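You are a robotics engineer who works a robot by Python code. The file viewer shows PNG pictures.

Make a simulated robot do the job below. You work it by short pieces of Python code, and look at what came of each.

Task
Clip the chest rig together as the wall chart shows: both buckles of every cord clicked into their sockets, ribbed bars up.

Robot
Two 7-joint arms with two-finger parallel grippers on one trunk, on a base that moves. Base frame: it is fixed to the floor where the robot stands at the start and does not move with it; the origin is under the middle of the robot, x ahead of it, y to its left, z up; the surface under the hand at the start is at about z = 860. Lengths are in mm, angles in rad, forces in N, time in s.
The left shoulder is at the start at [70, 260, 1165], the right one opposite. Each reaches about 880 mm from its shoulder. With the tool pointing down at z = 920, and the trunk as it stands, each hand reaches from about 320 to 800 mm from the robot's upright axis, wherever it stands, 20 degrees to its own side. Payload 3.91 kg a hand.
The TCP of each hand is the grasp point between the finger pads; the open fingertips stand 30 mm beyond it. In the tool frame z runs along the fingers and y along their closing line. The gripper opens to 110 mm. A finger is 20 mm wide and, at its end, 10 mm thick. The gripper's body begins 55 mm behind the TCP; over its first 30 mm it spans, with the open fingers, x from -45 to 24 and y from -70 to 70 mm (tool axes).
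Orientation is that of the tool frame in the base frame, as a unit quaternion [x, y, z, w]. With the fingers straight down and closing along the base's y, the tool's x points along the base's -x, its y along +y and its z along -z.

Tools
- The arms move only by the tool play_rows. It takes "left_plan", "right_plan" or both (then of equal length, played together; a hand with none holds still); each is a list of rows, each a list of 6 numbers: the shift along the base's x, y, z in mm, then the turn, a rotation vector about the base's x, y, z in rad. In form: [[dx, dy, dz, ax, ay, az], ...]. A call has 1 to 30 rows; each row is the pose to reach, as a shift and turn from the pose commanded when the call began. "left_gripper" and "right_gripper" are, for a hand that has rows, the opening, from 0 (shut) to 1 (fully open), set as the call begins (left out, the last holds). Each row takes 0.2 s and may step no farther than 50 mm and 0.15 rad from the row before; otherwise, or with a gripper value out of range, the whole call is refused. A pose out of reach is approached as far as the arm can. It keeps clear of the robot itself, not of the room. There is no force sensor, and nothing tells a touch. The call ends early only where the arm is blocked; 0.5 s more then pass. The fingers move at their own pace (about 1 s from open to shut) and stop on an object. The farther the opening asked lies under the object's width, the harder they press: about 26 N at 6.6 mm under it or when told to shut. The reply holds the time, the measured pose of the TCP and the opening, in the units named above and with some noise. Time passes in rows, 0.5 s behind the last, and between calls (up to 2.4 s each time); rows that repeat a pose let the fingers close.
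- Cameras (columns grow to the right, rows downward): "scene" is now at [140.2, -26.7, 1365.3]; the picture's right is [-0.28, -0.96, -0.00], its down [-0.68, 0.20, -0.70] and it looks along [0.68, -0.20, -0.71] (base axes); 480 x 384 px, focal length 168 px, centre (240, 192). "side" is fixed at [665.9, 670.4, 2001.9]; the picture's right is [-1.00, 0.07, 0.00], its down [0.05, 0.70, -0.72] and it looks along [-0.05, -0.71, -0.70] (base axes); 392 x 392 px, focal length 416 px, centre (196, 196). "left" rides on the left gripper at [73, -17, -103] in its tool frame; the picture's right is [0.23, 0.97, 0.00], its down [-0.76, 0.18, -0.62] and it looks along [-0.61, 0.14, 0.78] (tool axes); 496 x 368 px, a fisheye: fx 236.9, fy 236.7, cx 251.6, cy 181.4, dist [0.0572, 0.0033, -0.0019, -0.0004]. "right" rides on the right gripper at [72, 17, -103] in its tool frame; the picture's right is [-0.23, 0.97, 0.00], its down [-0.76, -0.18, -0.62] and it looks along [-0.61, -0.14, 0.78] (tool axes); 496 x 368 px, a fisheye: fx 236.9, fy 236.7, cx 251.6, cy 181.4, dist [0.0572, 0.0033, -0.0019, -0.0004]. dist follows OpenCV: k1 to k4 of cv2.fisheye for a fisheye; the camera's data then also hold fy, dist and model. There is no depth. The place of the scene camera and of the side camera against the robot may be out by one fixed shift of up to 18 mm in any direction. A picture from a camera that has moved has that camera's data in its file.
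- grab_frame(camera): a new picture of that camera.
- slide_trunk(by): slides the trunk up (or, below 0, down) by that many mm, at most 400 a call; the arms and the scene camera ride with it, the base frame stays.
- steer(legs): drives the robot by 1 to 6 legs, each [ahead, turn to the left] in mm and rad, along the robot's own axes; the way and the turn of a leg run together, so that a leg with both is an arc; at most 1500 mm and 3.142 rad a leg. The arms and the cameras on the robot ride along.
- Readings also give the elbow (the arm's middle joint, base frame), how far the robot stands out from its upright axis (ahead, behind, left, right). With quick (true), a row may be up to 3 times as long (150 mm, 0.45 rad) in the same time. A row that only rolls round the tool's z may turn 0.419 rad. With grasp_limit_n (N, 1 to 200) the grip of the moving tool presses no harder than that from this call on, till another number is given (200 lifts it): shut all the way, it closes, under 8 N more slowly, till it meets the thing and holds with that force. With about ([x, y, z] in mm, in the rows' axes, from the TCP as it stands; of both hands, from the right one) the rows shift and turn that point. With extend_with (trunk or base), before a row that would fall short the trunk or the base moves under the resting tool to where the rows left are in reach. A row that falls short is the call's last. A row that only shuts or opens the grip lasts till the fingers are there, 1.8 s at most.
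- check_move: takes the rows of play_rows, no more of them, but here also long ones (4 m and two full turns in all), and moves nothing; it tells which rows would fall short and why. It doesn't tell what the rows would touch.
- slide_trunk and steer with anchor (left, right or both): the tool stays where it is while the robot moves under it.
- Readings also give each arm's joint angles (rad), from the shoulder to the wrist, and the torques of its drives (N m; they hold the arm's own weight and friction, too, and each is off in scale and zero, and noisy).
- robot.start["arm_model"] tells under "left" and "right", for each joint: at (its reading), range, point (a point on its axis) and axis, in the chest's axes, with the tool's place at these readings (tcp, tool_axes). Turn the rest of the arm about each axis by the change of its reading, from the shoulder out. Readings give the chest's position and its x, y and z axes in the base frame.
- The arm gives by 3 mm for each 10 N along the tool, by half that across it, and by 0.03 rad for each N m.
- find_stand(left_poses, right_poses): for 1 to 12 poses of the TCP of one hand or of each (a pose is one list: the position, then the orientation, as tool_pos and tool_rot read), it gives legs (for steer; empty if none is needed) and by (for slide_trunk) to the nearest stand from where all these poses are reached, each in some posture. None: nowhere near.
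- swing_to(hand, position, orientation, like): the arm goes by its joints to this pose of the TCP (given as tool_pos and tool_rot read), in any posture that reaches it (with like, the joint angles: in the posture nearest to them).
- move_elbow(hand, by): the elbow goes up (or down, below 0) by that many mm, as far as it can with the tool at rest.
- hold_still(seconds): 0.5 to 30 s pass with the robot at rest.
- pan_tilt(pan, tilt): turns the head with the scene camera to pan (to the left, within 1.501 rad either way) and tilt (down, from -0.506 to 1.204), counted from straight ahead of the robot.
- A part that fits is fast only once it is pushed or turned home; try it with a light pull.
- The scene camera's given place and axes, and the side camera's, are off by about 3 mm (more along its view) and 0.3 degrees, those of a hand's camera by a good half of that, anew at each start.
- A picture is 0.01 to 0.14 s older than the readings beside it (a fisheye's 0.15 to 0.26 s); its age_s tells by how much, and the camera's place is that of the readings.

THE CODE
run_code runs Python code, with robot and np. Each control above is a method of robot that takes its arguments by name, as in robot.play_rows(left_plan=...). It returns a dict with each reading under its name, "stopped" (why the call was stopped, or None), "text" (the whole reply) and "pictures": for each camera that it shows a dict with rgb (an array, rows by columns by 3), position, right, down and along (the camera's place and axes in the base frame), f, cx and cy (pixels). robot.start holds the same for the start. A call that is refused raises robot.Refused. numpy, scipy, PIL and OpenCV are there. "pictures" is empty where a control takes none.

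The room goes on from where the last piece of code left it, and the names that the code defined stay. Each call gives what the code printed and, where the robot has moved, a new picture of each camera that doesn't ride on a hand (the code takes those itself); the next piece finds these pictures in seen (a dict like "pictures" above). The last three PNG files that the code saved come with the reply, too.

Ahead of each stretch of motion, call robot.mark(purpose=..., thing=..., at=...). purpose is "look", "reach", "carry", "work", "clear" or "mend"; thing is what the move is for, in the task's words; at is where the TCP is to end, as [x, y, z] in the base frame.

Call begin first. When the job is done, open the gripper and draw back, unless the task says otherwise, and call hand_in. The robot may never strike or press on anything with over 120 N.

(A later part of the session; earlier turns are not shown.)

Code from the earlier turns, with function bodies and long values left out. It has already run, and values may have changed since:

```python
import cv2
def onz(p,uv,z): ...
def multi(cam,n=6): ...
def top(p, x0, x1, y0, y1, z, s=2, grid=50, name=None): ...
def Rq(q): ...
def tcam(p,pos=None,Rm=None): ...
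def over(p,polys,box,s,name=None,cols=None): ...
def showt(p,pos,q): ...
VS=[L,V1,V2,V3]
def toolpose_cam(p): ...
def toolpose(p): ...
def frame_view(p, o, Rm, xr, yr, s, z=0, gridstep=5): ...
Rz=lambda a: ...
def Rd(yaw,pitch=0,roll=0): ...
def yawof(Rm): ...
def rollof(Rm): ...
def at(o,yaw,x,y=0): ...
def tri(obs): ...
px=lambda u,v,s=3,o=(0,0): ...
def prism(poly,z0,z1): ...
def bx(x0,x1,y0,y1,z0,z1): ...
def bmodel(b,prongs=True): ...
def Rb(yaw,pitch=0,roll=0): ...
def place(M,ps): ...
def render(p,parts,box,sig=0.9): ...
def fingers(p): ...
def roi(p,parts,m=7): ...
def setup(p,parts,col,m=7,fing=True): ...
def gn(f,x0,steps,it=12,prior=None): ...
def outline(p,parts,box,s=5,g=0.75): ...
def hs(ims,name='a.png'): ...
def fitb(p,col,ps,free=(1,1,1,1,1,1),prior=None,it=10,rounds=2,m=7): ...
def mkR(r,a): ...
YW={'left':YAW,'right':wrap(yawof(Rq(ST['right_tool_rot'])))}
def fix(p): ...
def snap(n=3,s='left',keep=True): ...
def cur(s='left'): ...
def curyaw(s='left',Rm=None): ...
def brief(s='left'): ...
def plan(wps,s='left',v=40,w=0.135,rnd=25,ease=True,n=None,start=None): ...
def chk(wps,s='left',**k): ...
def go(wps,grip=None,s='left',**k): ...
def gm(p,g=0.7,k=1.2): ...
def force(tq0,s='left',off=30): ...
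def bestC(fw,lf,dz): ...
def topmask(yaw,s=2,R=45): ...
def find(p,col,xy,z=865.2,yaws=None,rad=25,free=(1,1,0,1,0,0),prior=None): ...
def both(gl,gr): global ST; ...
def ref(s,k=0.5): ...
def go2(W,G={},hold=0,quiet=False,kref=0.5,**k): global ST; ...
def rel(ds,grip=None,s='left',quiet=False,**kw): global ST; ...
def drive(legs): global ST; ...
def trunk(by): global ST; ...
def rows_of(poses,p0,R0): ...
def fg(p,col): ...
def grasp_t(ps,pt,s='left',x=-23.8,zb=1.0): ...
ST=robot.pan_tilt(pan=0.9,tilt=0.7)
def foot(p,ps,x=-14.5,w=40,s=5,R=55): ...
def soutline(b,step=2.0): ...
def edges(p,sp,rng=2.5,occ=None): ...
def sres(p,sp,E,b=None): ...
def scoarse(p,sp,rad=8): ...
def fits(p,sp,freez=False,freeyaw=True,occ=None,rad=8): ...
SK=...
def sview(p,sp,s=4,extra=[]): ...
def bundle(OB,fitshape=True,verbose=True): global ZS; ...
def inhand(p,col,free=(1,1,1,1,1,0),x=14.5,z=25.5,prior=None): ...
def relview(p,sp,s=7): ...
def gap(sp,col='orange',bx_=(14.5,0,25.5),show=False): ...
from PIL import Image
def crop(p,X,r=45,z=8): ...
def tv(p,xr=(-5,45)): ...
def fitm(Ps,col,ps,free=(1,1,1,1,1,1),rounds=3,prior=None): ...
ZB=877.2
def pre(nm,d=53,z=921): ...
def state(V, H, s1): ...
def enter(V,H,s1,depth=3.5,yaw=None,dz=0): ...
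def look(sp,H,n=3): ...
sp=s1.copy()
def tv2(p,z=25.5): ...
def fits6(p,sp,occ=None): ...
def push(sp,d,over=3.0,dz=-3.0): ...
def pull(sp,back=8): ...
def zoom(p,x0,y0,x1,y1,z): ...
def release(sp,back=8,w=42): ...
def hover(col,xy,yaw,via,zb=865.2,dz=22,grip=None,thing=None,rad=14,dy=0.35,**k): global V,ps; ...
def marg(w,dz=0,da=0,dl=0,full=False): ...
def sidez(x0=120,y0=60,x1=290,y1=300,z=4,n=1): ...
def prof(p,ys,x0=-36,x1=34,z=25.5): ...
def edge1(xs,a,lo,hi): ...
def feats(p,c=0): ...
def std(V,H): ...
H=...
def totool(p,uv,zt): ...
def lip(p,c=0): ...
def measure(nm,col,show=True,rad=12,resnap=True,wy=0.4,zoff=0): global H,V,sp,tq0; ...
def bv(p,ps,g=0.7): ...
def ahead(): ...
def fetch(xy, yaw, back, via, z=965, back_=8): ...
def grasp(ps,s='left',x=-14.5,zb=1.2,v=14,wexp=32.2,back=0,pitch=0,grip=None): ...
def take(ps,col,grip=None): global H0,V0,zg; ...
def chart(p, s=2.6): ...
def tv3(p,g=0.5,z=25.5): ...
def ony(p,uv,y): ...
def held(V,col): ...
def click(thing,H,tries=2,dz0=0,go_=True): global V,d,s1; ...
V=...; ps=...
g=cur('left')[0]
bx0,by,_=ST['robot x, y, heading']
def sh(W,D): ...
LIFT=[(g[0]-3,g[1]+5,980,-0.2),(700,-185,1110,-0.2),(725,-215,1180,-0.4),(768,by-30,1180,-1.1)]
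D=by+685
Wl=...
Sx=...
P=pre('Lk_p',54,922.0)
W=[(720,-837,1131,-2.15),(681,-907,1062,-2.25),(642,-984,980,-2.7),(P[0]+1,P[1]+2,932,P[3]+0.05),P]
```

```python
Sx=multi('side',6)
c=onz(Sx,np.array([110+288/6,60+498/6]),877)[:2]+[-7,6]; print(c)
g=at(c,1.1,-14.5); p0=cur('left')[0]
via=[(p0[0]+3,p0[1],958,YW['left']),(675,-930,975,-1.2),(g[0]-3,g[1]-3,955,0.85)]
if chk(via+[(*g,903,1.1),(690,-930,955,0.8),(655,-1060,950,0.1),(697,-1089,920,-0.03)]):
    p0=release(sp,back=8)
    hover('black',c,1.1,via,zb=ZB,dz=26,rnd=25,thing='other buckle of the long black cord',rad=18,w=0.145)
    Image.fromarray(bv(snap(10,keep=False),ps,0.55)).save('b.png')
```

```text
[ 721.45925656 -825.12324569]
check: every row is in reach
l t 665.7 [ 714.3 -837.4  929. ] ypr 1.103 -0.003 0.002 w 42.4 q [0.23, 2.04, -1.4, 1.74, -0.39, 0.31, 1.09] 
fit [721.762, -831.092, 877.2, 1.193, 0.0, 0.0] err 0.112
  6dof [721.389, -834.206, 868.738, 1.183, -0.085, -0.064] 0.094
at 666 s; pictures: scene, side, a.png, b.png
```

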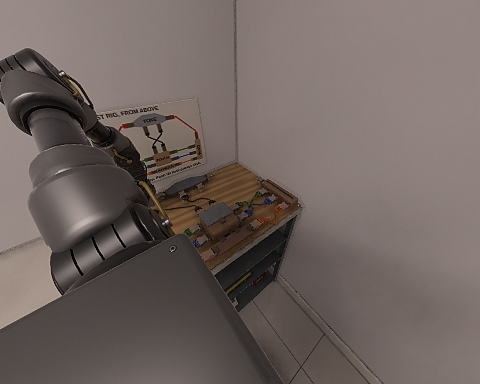

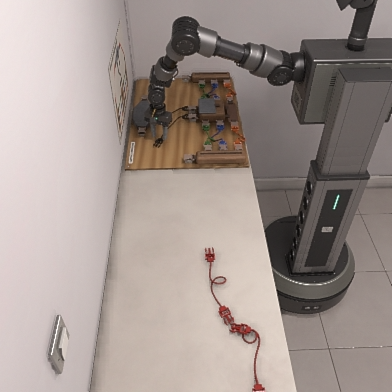

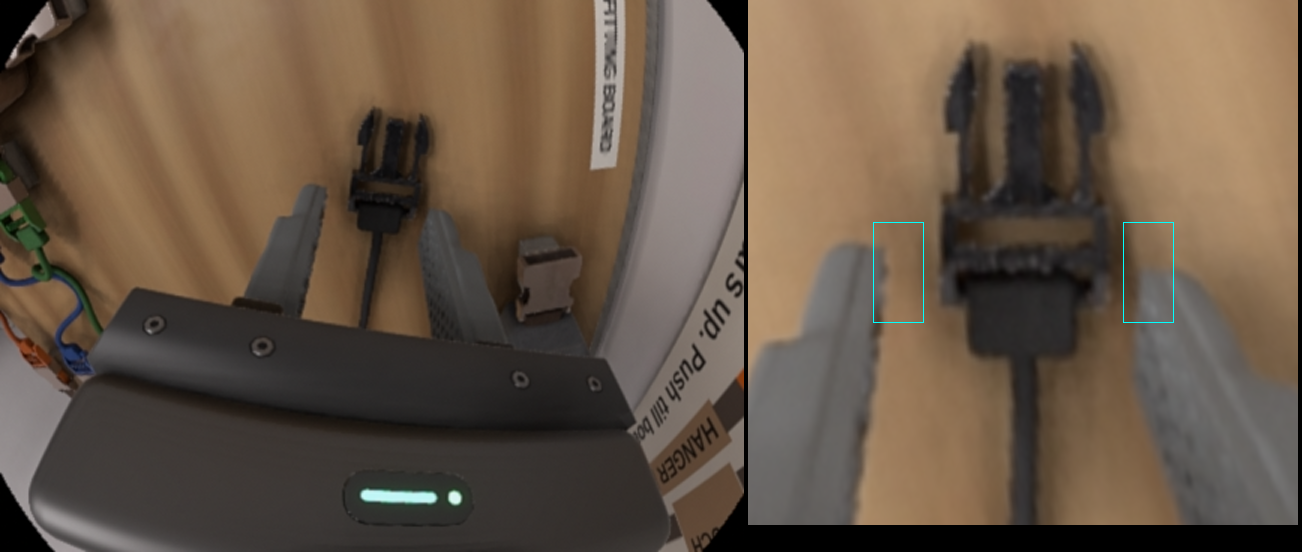

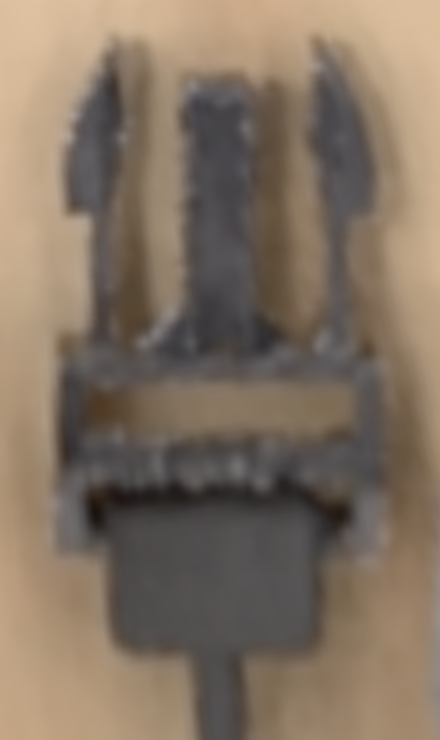

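```python
Vy3=V
take(ps,'black')
P=pre('Rk_y',54,922.0); print(P)
robot.mark(purpose='carry',thing='other buckle of the long black cord',at=list(P[:3]))
p0=cur('left')[0]
W=[(p0[0]-4,p0[1]-10,940,1.15),(700,-935,1015,0.7),(685,-1045,1015,0.15),(P[0]+2,P[1]-2,945,P[3]+0.02),P]
if chk(W+[(*at(P,P[3],45),920,P[3])]):
    go(W,rnd=35,v=28)
    ok=measure('Rk_y','black',zoff=-0.7); print(ok)
    hs([tv3(V,0.6),sidez(110,60,220,190,6)])
```

```text
l t 667.8 [ 716.9 -844.4  903.7] ypr 1.192 0.001 0.001 w 32.4 q [0.24, 1.97, -1.4, 1.69, -0.41, 0.28, 1.18] 
  held o [14.45  0.37 26.5 ] tip [42.42  0.09 27.9 ] dyaw 0.010 pitch -0.050 err 0.130
  grasp height (bench-equivalent) 891.7 cmd 891.2 [ 28.8  -2.9 -30.4  31.7  27.5]
(np.float64(657.0211666170601), np.float64(-1087.9881975602555), 922.0, np.float64(-0.028000000000000025))
check: every row is in reach
l t 671.3 [  657.6 -1087.7   922. ] ypr -0.031 0.002 -0.001 w 32.5 q [-0.8, 2.12, -0.23, 1.51, -0.47, 0.43, 0.38] 
  held o [13.82 -0.26 26.5 ] tip [41.79 -0.22 27.9 ] dyaw -0.001 pitch -0.050 err 0.162
  feats [ 27.9  -2.9 -30.2  30.8  27.3]
 socket [ 7.095060e+02 -1.090439e+03  8.969600e+02 -3.200000e-02] free z 898.9 e 0.19 n 39 tcp [  657.6 -1087.7   922. ] cmd [  657. -1088.   922.] goal 921.4 tip [-8.3  1.4  0.7]
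True
at 671 s; pictures: scene, side, b.png, a.png
```

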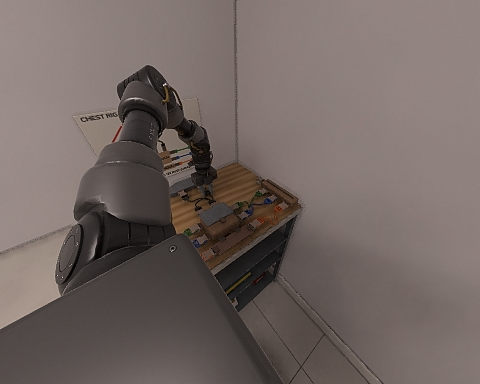

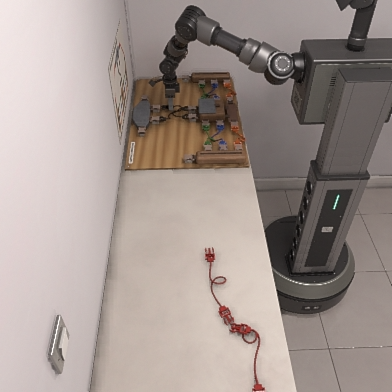

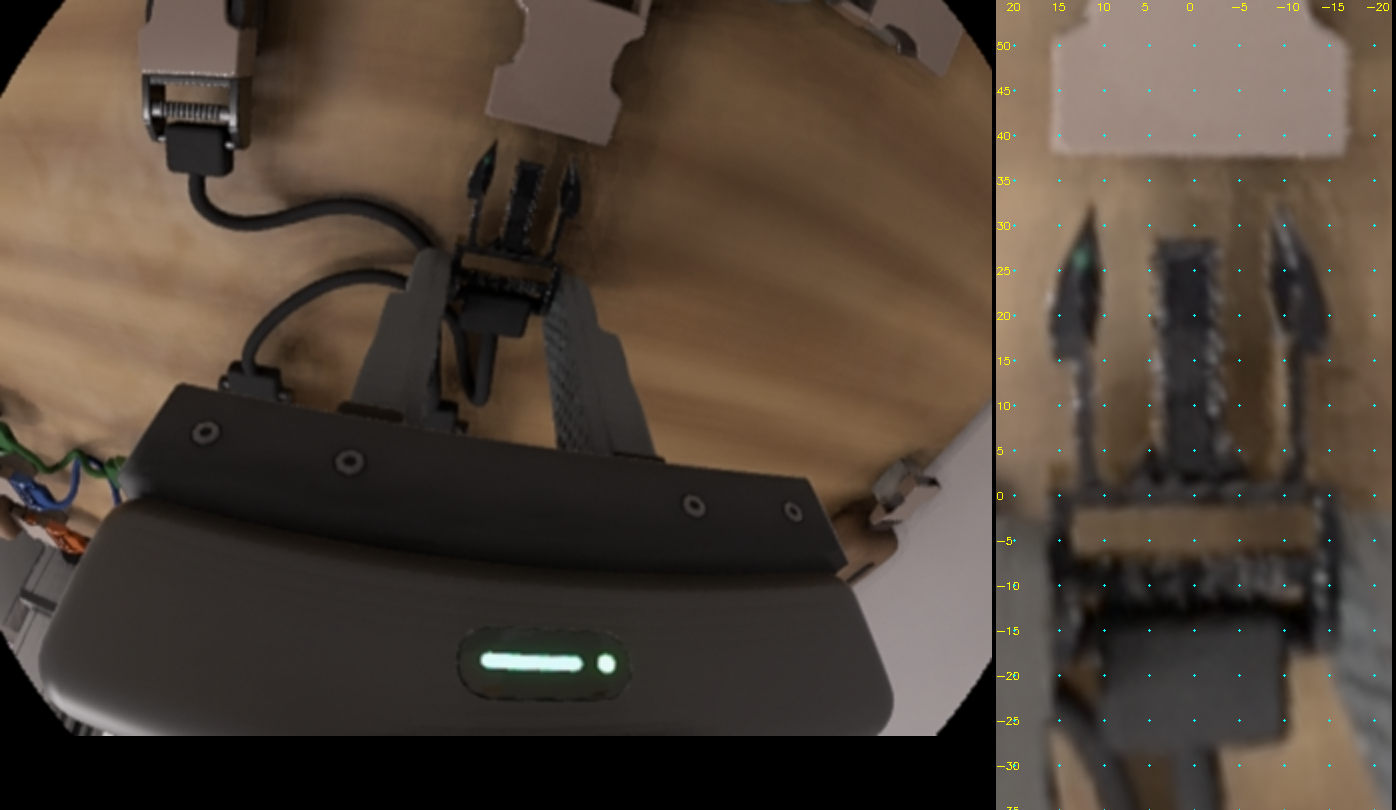

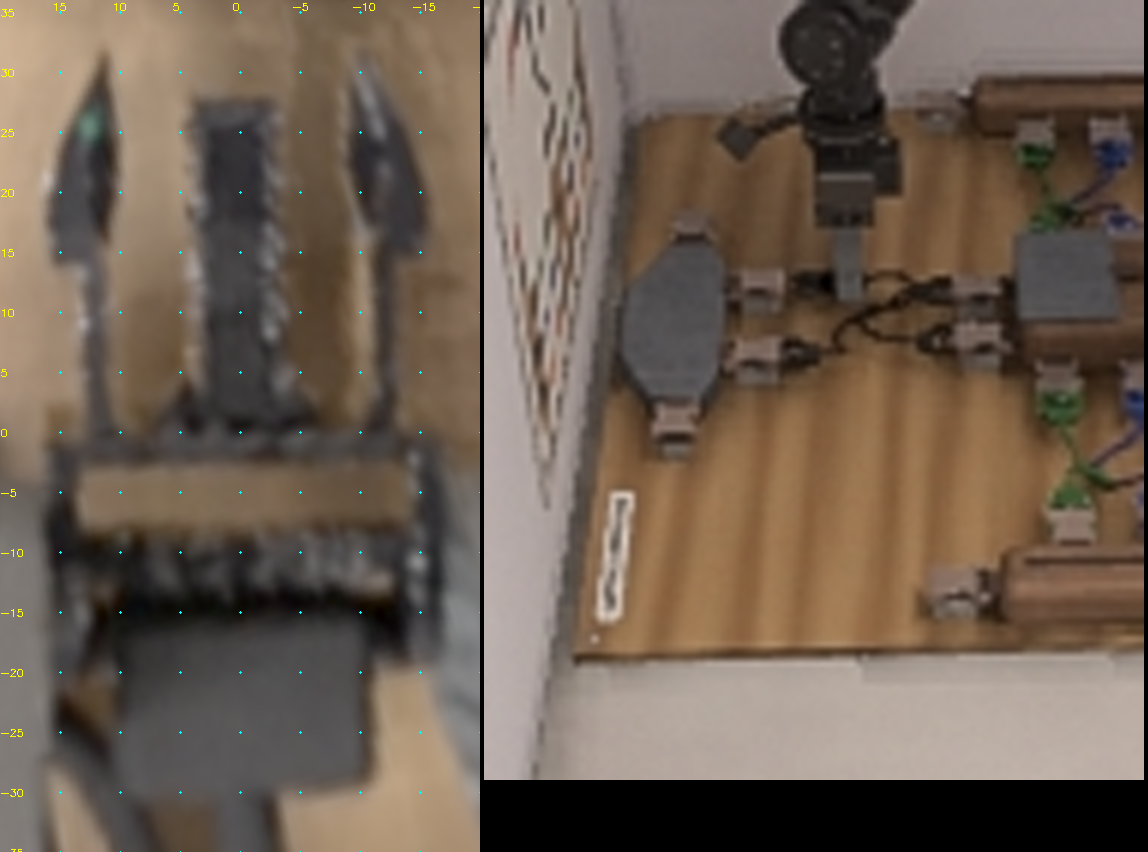

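```python
Vk4=V
click('black cord buckle into the yoke socket',H,dz0=0.5)
```

```text
tip in socket [-8.26  1.38  0.69] dyaw 0.003
  tip in socket [-0.33 -0.59  0.28] face at -28.3 tcp z 921.5 cmd 921.8 pitch 0.002 sz 896.8 F [ 0.5 -0.4 -1.1] e 0.20
  tip in socket [29.34  0.93 -1.16] face at 1.3 tcp z 920.1 cmd 919.9 pitch -0.006 sz 896.4 F [11.3 -1.5  0.1] e 0.17
  tip in socket [29.25  0.73 -1.83] face at 1.3 tcp z 920.2 cmd 919.9 pitch 0.015 sz 898.2 F [-8.9  1.3 -0.8] e 0.15
HOLDS
at 675 s; pictures: scene, side, a.png
```

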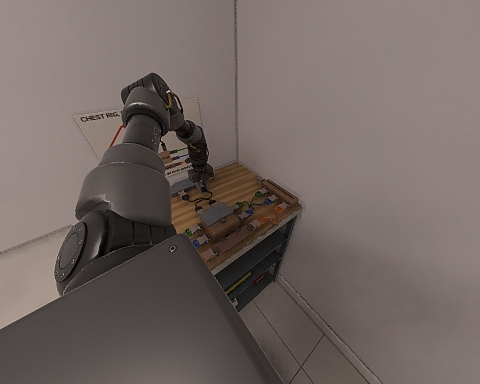

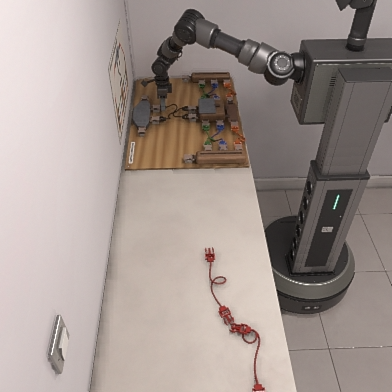

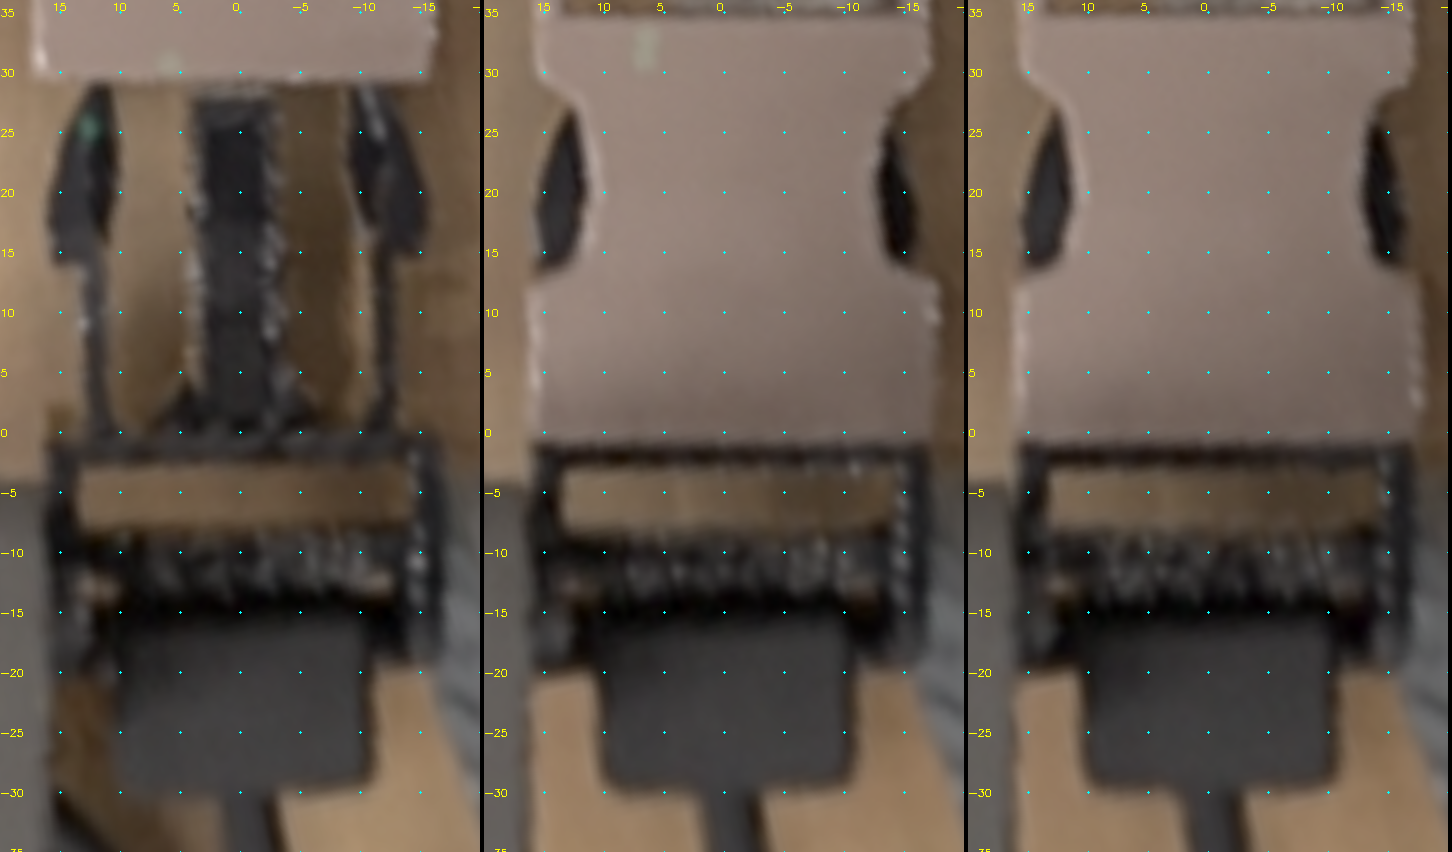

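```python
SK['Lr_y']=(795,-882.5,-1.601)
by=ST['robot x, y, heading'][1]; print(ST['robot x, y, heading'],ST['chest position'])
for dz in (70,100):
    print('trunk +',dz)
    for y in (-300,-340,-380): print(' pick',y,[marg(w,dz,by-y) for w in [(555,-186,891,-1.57),(555,-186,945,-1.57),(600,-170,1050,-1.6),(720,-180,1265,-1.8)]])
    for y in (-520,-560,-600): print(' lay',y,[marg(w,dz,by-y) for w in [(735,-400,1250,-1.9),(715,-520,1130,-2.0),(690,-630,1000,-2.5),(629,-694,920,-3.17),(730,-420,891,1.3),(796,-830,922,-1.6),(795,-868,920,-1.6)]])
Sx=multi('side',10)
iv=[i for i,p in enumerate(VS) if p['w']>40 and abs(p['tcp'][1]-54)<8 and i>100]; print(iv)
hs([top(Sx,420,640,-260,300,865,s=2.4)])
hs([top(gm(VS[iv[0]]),440,620,-240,120,865,s=3.5)],'b.png')
```

```text
[-14.9, -685.9, -1.604] [-11.6, -685.8, 1245.6]
trunk + 70
 pick -300 [0.5, 0.35, 0.16, 0.11]
 pick -340 [0.44, 0.26, 0.08, 0.09]
 pick -380 [0.45, 0.33, 0.03, 0.07]
 lay -520 [0.16, 0.38, 0.46, 0.59, 0.26, 0.0, -1]
 lay -560 [0.14, 0.39, 0.46, 0.56, 0.53, 0.44, -1]
 lay -600 [0.1, 0.31, 0.52, 0.54, 0.51, 0.8, 0.44]
trunk + 100
 pick -300 [0.59, 0.41, 0.22, 0.15]
 pick -340 [0.53, 0.35, 0.1, 0.12]
 pick -380 [0.54, 0.4, 0.08, 0.09]
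 lay -520 [0.18, 0.43, 0.53, 0.64, 0.63, -1, -1]
 lay -560 [0.14, 0.44, 0.53, 0.61, 0.61, -1, -1]
 lay -600 [0.13, 0.34, 0.58, 0.59, 0.59, 0.6, -1]
Traceback (most recent call last):
  File "code184", line 8, in <module>
    iv=[i for i,p in enumerate(VS) if p['w']>40 and abs(p['tcp'][1]-54)<8 and i>100]; print(iv)
                                      ~^^^^^
KeyError: 'w'
at 675 s; pictures: none, as the robot has not moved
```

```python
iv=[i for i,p in enumerate(VS) if p.get('w',0)>40 and 'tcp' in p and abs(p['tcp'][1]-54)<8 and i>100]; print(iv)
hs([top(Sx,420,640,-260,300,865,s=2.4)])
hs([top(gm(VS[iv[0]]),440,620,-240,120,865,s=3.5)],'b.png')
qr=find(VS[96],'red',(555,-200),yaws=(-1.9,-1.2),rad=20)
```

```text
[163]
fit [552.438, -202.019, 865.2, -1.562, 0.0, 0.0] err 0.055
at 675 s; pictures: a.png, b.png
```

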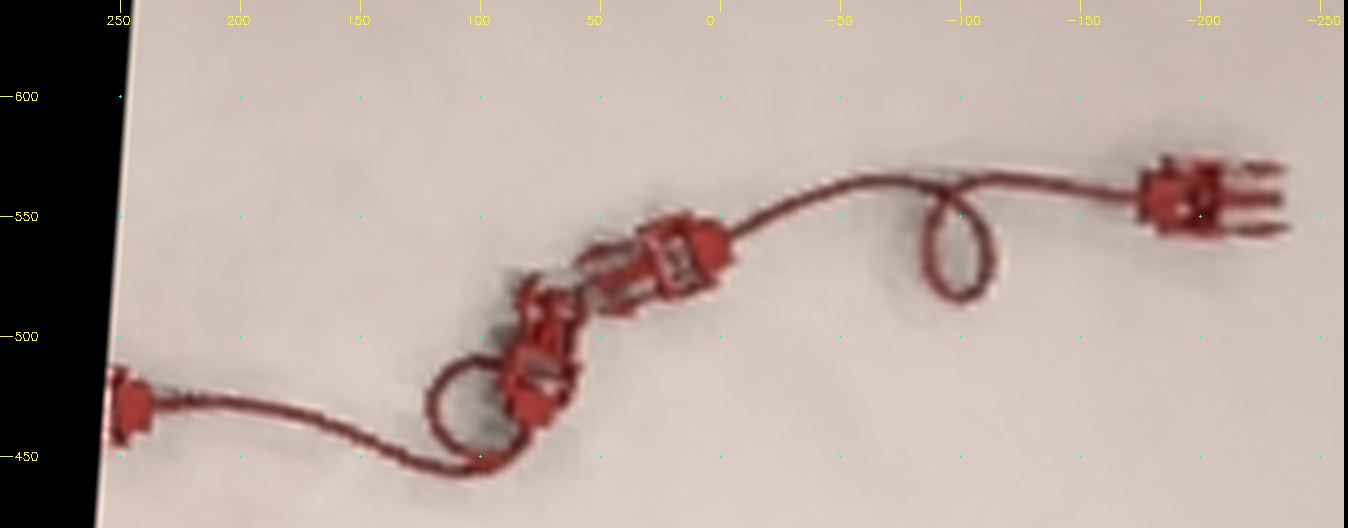

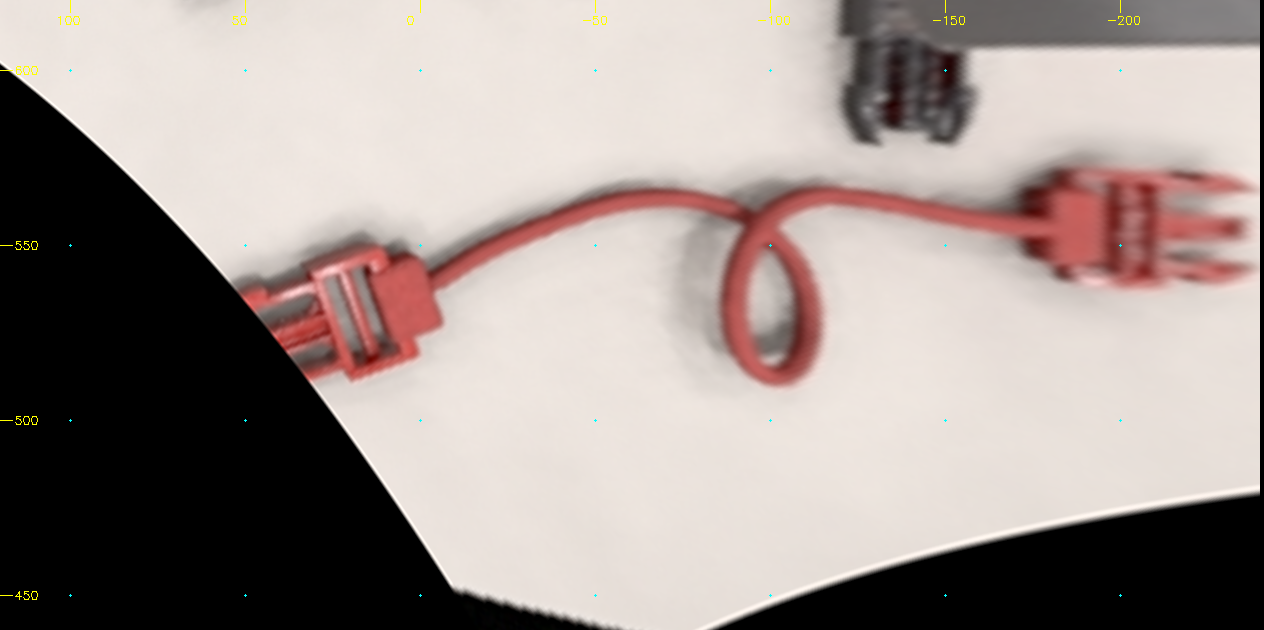

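```python
g=at(qr,qr[3],-14.5); back=372; q=g+ahead()*back
p0=release(sp,back=8)
trunk(70)
W=[(700,-850,1000,-0.5),(665,-640,990,-1.15),(*q,945,-1.562)]
if chk(W+[(*q,891,-1.562)]):
    robot.mark(purpose='reach',thing='first red cord buckle',at=[g[0],g[1],891])
    go(W,rnd=45,v=45); drive([[-back,0.003]]); brief()
    V=snap(4); ps=find(V,'red',qr[:2],yaws=(-1.9,-1.2),rad=15)
    hs([cv2.resize(np.clip(V['rgb'],0,255).astype(np.uint8),None,fx=1.5,fy=1.5,interpolation=cv2.INTER_CUBIC),foot(V,ps)])
```

```text
chest [-13.7, -686.5, 1316.3] 
check: every row is in reach
l t 680.4 [ 539.8 -559.4  947.2] ypr -1.567 -0.005 -0.003 w 42.5 q [-0.28, 1.61, -2.39, 2.07, 1.13, -0.19, -1.97] 
base [-1.0, -314.8, -1.6] 
l t 683.2 [ 551.3 -185.4  945.8] ypr -1.565 -0.003 -0.000 w 42.5 q [-0.28, 1.61, -2.39, 2.07, 1.13, -0.19, -1.97] 
fit [554.978, -199.674, 865.2, -1.591, 0.0, 0.0] err 0.032
at 683 s; pictures: scene, side, a.png
```

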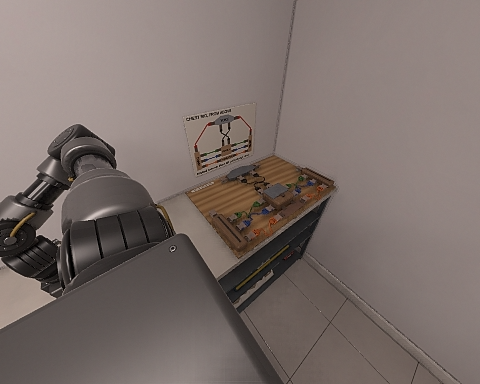

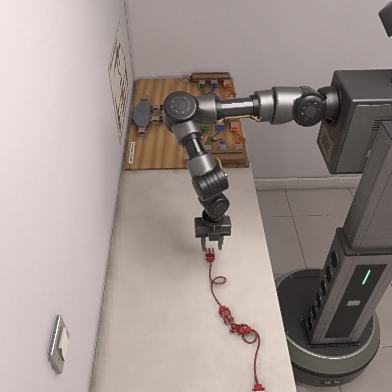

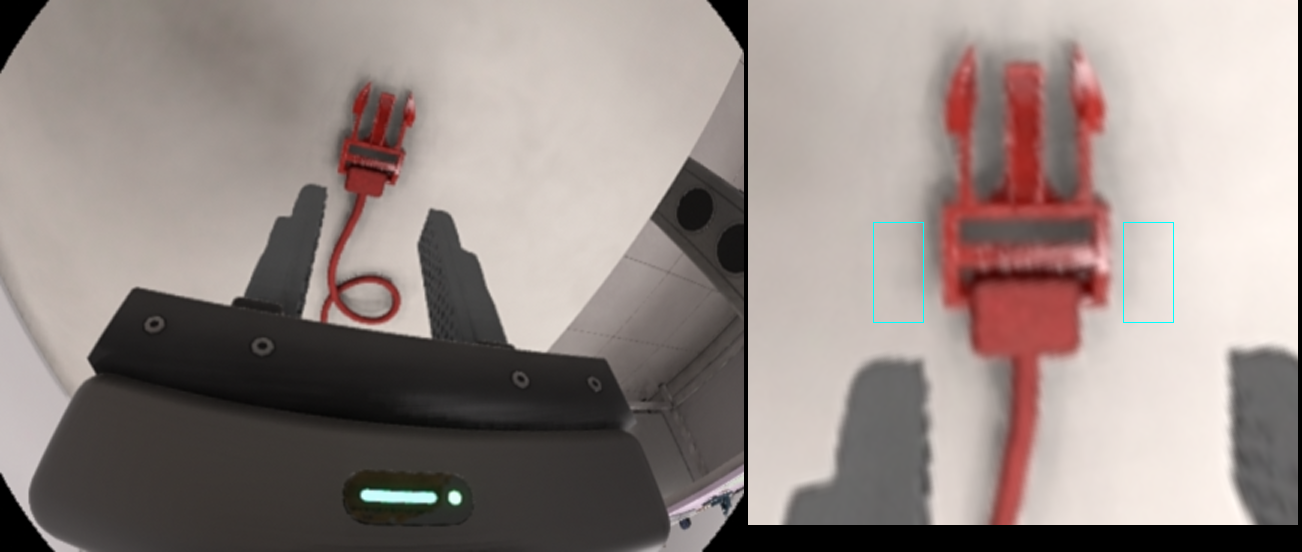

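```python
take(ps,'red')
g=cur('left')[0]; by=ST['robot x, y, heading'][1]
LIFT=[(g[0]+3,g[1]+8,980,-1.59),(610,-140,1120,-1.6),(690,-115,1235,-1.7)]
for yb in (-600,-580):
  D=by-yb
  for xm in (735,760):
    Wl=[(xm,-395,1275,-1.8),(xm-3,-415,1235,-1.85),(xm-10,-505,1140,-1.9),(xm-25,-610,1030,-2.3),(680,-685,955,-2.9),(669,-695,922,-3.17),(629,-694,920,-3.17)]
    print(yb,xm,end=' '); chk(LIFT+sh(Wl,D))
```

```text
l t 685.1 [ 555.6 -187.4  891.4] ypr -1.591 -0.001 0.000 w 32.1 q [-0.36, 1.52, -2.18, 1.95, 1.02, -0.25, -1.9] 
  held o [13.68  0.31 27.84] tip [41.66  0.4  28.9 ] dyaw -0.003 pitch -0.038 err 0.065
  grasp height (bench-equivalent) 891.4 cmd 891.2 [ 28.1  -3.4 -31.   31.5  27.6]
-600 735 check: left hand would fall short: row 5, 6, 7, 8, 9, 10, 11, 12, 13, 14, 15 (row 5: joint 3, 5 at its end (1 is at the shoulder); short by 9.0 mm and 0.0 rad; another posture of the arm reaches the last pose; with extend_with the robot looks for a place from which the rows are in reach)
-600 760 check: left hand would fall short: row 5, 6, 7, 8, 9, 10, 11, 12, 13, 14, 15, 16 (row 5: joint 3, 5 at its end (1 is at the shoulder); short by 7.0 mm and 0.0 rad; another posture of the arm reaches the last pose; with extend_with the robot looks for a place from which the rows are in reach)
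-580 735 check: left hand would fall short: row 5, 6, 7, 8, 9, 10, 11, 12, 13, 14, 15 (row 5: joint 3, 5 at its end (1 is at the shoulder); short by 10.0 mm and 0.0 rad; another posture of the arm reaches the last pose; with extend_with the robot looks for a place from which the rows are in reach)
-580 760 check: left hand would fall short: row 5, 6, 7, 8, 9, 10, 11, 12, 13, 14, 15, 16 (row 5: joint 3, 5 at its end (1 is at the shoulder); short by 7.0 mm and 0.0 rad; another posture of the arm reaches the last pose; with extend_with the robot looks for a place from which the rows are in reach)
at 685 s; pictures: scene, side
```

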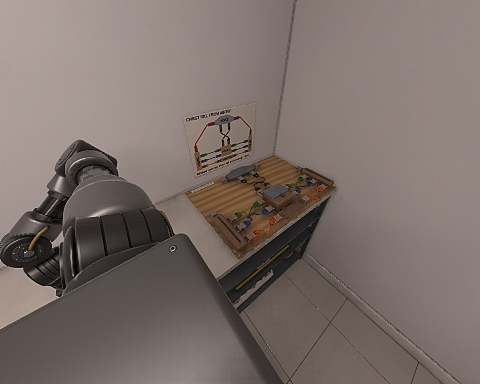

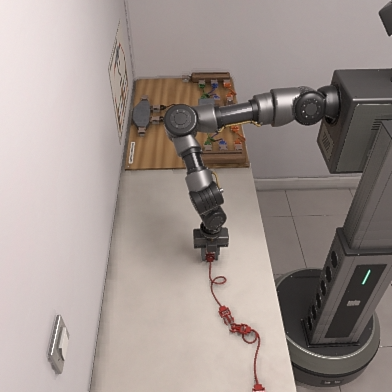

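```python
print([marg(w) for w in [(629,-694,920,-3.17),(669,-695,922,-3.17),(740,-430,891,1.3)]])
for L_ in ([(585,-190,980,-1.6),(690,-240,1130,-1.7)],[(600,-200,960,-1.6),(720,-270,1090,-1.7)]):
  for xm in (735,765):
    Wl=[(xm,-350,1280,-1.8),(xm-3,-415,1235,-1.85),(xm-10,-505,1140,-1.9),(xm-25,-610,1030,-2.3),(680,-685,955,-2.9),(669,-695,922,-3.17),(629,-694,920,-3.17)]
    print(xm,end=' '); chk(L_+Wl)
```

```text
[0.15, 0.12, 0.77]
735 check: every row is in reach
765 check: every row is in reach
735 check: every row is in reach
765 check: every row is in reach
at 685 s; pictures: scene, side
```

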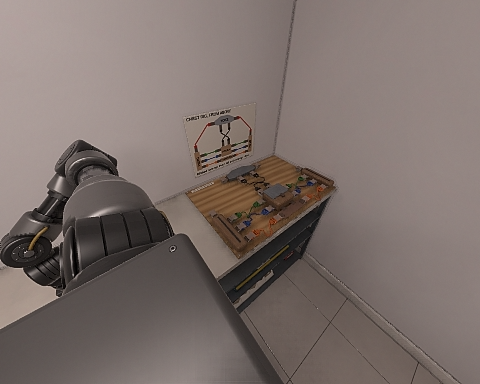

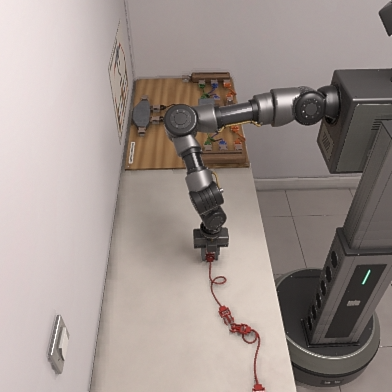

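```python
robot.mark(purpose='carry',thing='left red cord',at=[669,-695,922])
W=[(585,-192,980,-1.6),(705,-290,1110,-1.7),(735,-360,1205,-1.8),(736,-372,1285,-1.8)]
Wl=[(732,-415,1235,-1.85),(725,-505,1140,-1.9),(710,-610,1030,-2.3),(680,-685,955,-2.9),(669,-695,922,-3.17),(629,-694,920,-3.17)]
if chk(W+Wl):
    go(W,v=26,rnd=50)
    Sx=multi('side',1); hs([zoom(Sx,110,110,290,392,4)])
```

```text
check: every row is in reach
l t 689.7 [ 735.6 -371.7 1286.4] ypr -1.800 0.001 -0.002 w 32.0 q [-0.43, 2.45, -2.15, 1.58, 1.2, 0.77, -1.31]
at 690 s; pictures: scene, side, a.png
```

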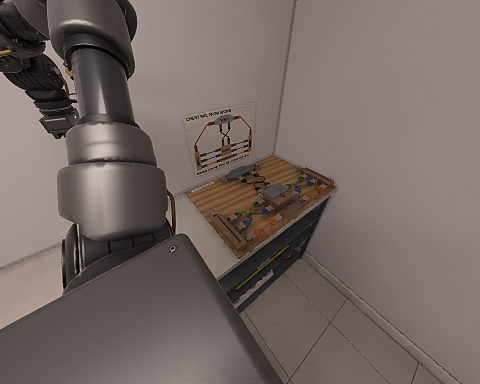

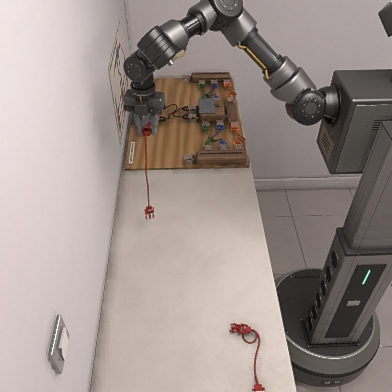

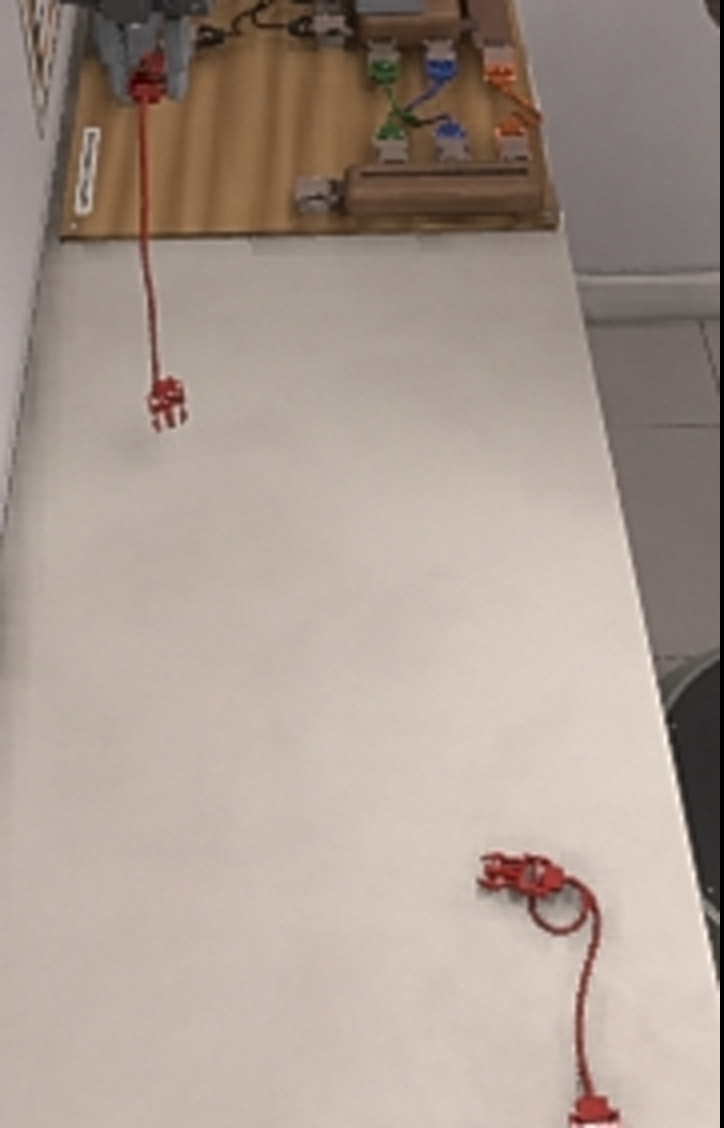

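```python
ims=[zoom(Sx,130,190,170,230,7)]
for k in range(4):
    if k: ST=robot.hold_still(seconds=0.5)
    Sx=multi('side',1); ims.append(zoom(Sx,130,190,170,230,7)); print(robot.grab_frame(camera='side')['clock'] if False else '',end='')
hs(ims); print(ST['clock'], ony(Sx,(151,217),-352).round(0))
```

```text
694.3 [ 754. -352.  909.]
at 694 s; pictures: scene, side, a.png
```

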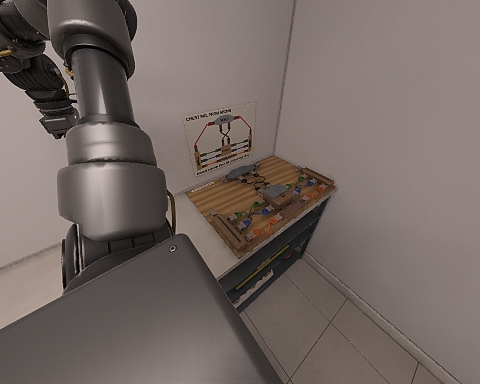

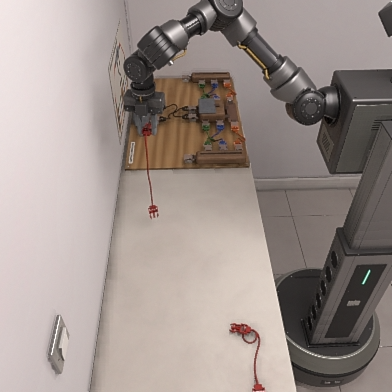

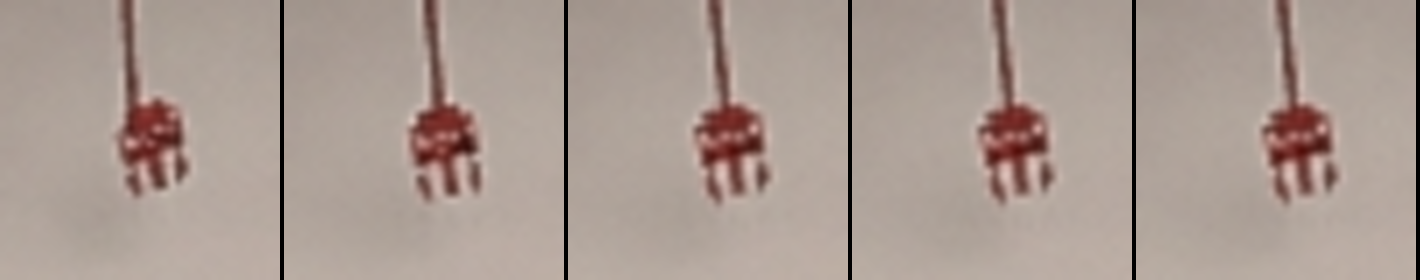

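```python
SK['Lr_s']=(615,-694,3.109)
P=pre('Lr_s',55,922.2); print(P)
W=[(735,-385,1252,-1.8),(731,-452,1198,-1.85),(724,-542,1112,-1.95),(708,-625,1020,-2.35),(680,-688,952,-2.95),(P[0]+1,P[1]+1,931,P[3]+0.03),P]
if chk(W+[(*at(P,P[3],47),919,P[3])]):
    go(W,v=28,rnd=45)
    ok=measure('Lr_s','red'); print(ok); Vk5=V
    Sx=multi('side',8); hs([top(Sx,640,800,-720,-340,865,s=3.2)],'c.png')
```

```text
(np.float64(669.9707898565485), np.float64(-695.7922785908389), 922.2, np.float64(-3.174185307179587))
check: every row is in reach
l t 699.0 [ 669.6 -696.7  922.5] ypr -3.173 -0.005 -0.002 w 32.1 q [-1.12, 2.26, -0.42, 1.48, 0.06, 0.36, -2.5] 
  held o [14.4   0.11 26.62] tip [42.39 -0.33 27.02] dyaw 0.016 pitch -0.014 err 0.034
  feats [ 27.2  -3.5 -31.   30.7  27.5]
 socket [ 616.427 -693.996  897.896    3.122] free z 898.9 e 0.22 n 37 tcp [ 669.6 -696.7  922.5] cmd [ 670.  -695.8  922.2] goal 922.2 tip [-10.3   1.5  -0.1]
True
at 699 s; pictures: scene, side, b.png, c.png
```

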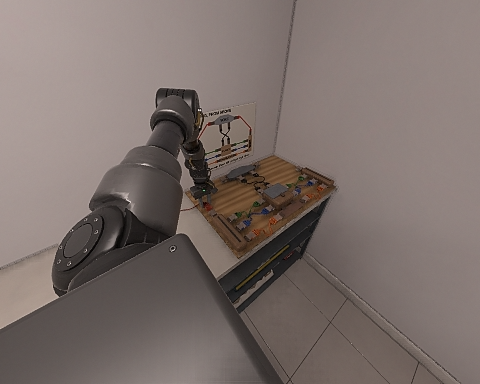

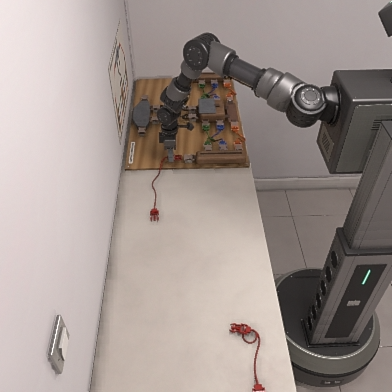

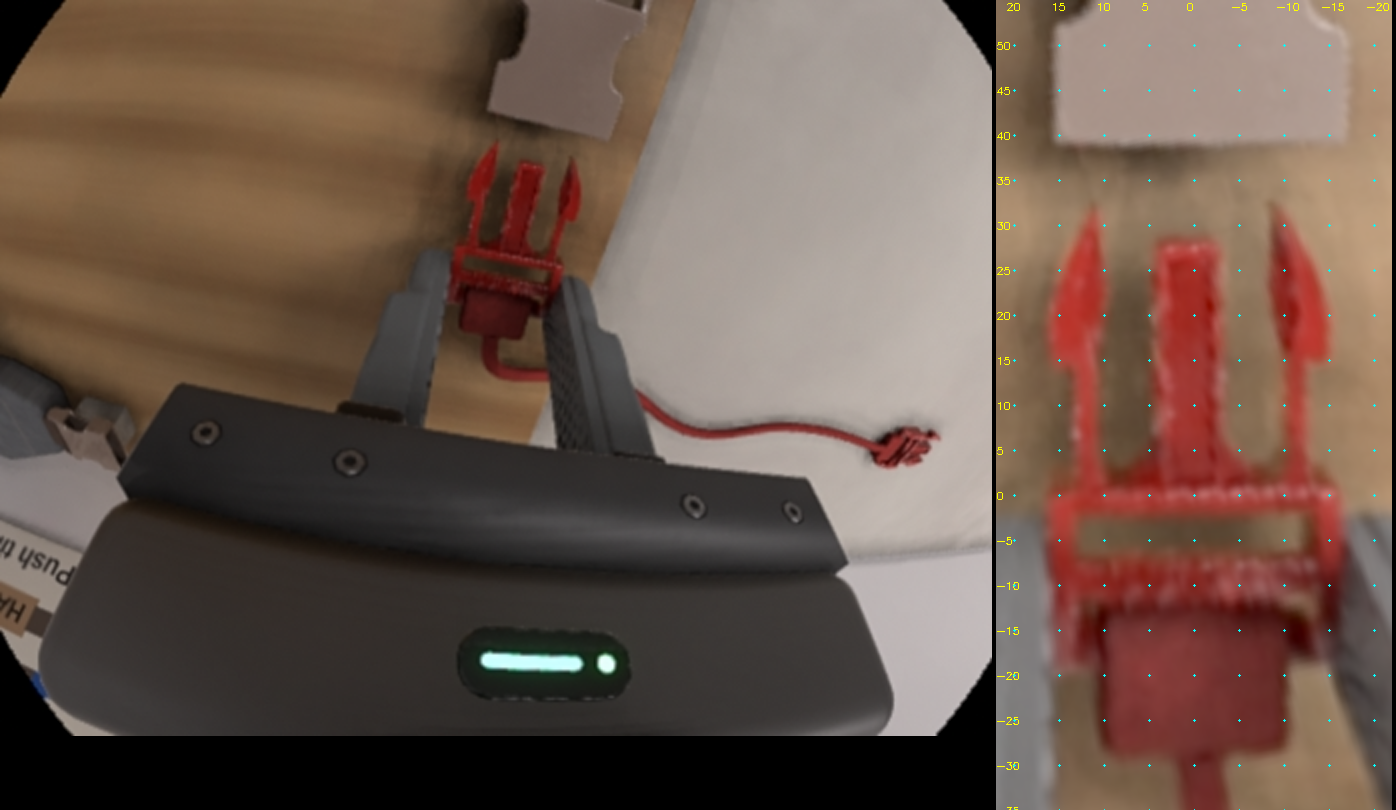

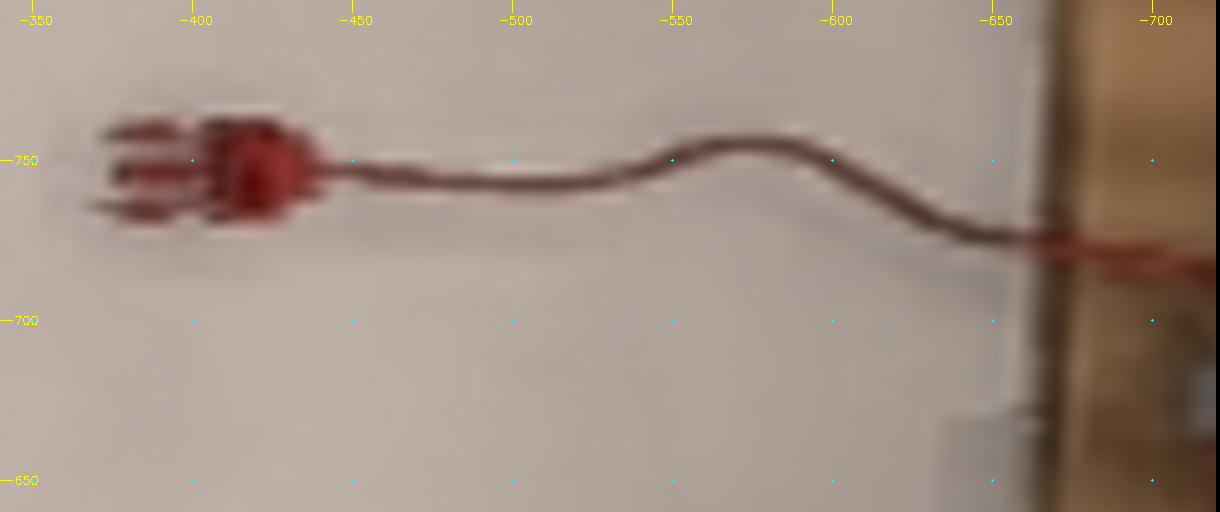

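```python
okc=click('red cord buckle into the left strap top socket',H)
Image.open('a.png').save('c.png')
if okc:
    Sx=multi('side',8); Sx['wood']=False
    q=find(Sx,'red',(746,-405),yaws=(1.1,2.0),rad=25); c=q[:2]+[-5,6]
    g=at(c,q[3],-14.5); p0=cur('left')[0]
    via=[(p0[0]+3,p0[1],958,YW['left']),(705,-570,975,-1.0),(g[0]-2,g[1]-10,945,q[3]-0.25)]
    if chk(via+[(*g,891,q[3])]):
        p0=release(sp,back=8)
        hover('red',c,q[3],via,dz=26,rnd=25,thing='other buckle of the left red cord',rad=18,w=0.145)
```

```text
tip in socket [-10.35   1.46  -0.07] dyaw -0.012
  tip in socket [ 1.26 -0.67  0.06] face at -26.7 tcp z 922.4 cmd 922.3 pitch -0.005 sz 897.7 F [ 0.3 -0.2 -2. ] e 0.28
  tip in socket [28.7  -0.08 -3.8 ] face at 0.7 tcp z 919.9 cmd 919.6 pitch -0.006 sz 898.9 F [ 9.3 -0.4 -5.5] e 0.09
  tip in socket [28.9  -0.18 -3.32] face at 0.9 tcp z 919.7 cmd 919.6 pitch 0.010 sz 899.0 F [-7.8  1.2 -1.5] e 0.16
HOLDS
fit [746.254, -407.821, 865.2, 1.628, 0.0, 0.0] err 0.015
check: every row is in reach
l t 711.7 [ 741.8 -416.7  917. ] ypr 1.630 0.001 -0.001 w 42.0 q [0.36, 1.87, -1.71, 1.58, -0.24, 0.27, 1.55] 
fit [740.723, -402.367, 865.2, 1.591, 0.0, 0.0] err 0.021
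  6dof [740.883, -402.841, 863.823, 1.588, -0.036, -0.014] 0.021
at 712 s; pictures: scene, side, c.png, a.png
```

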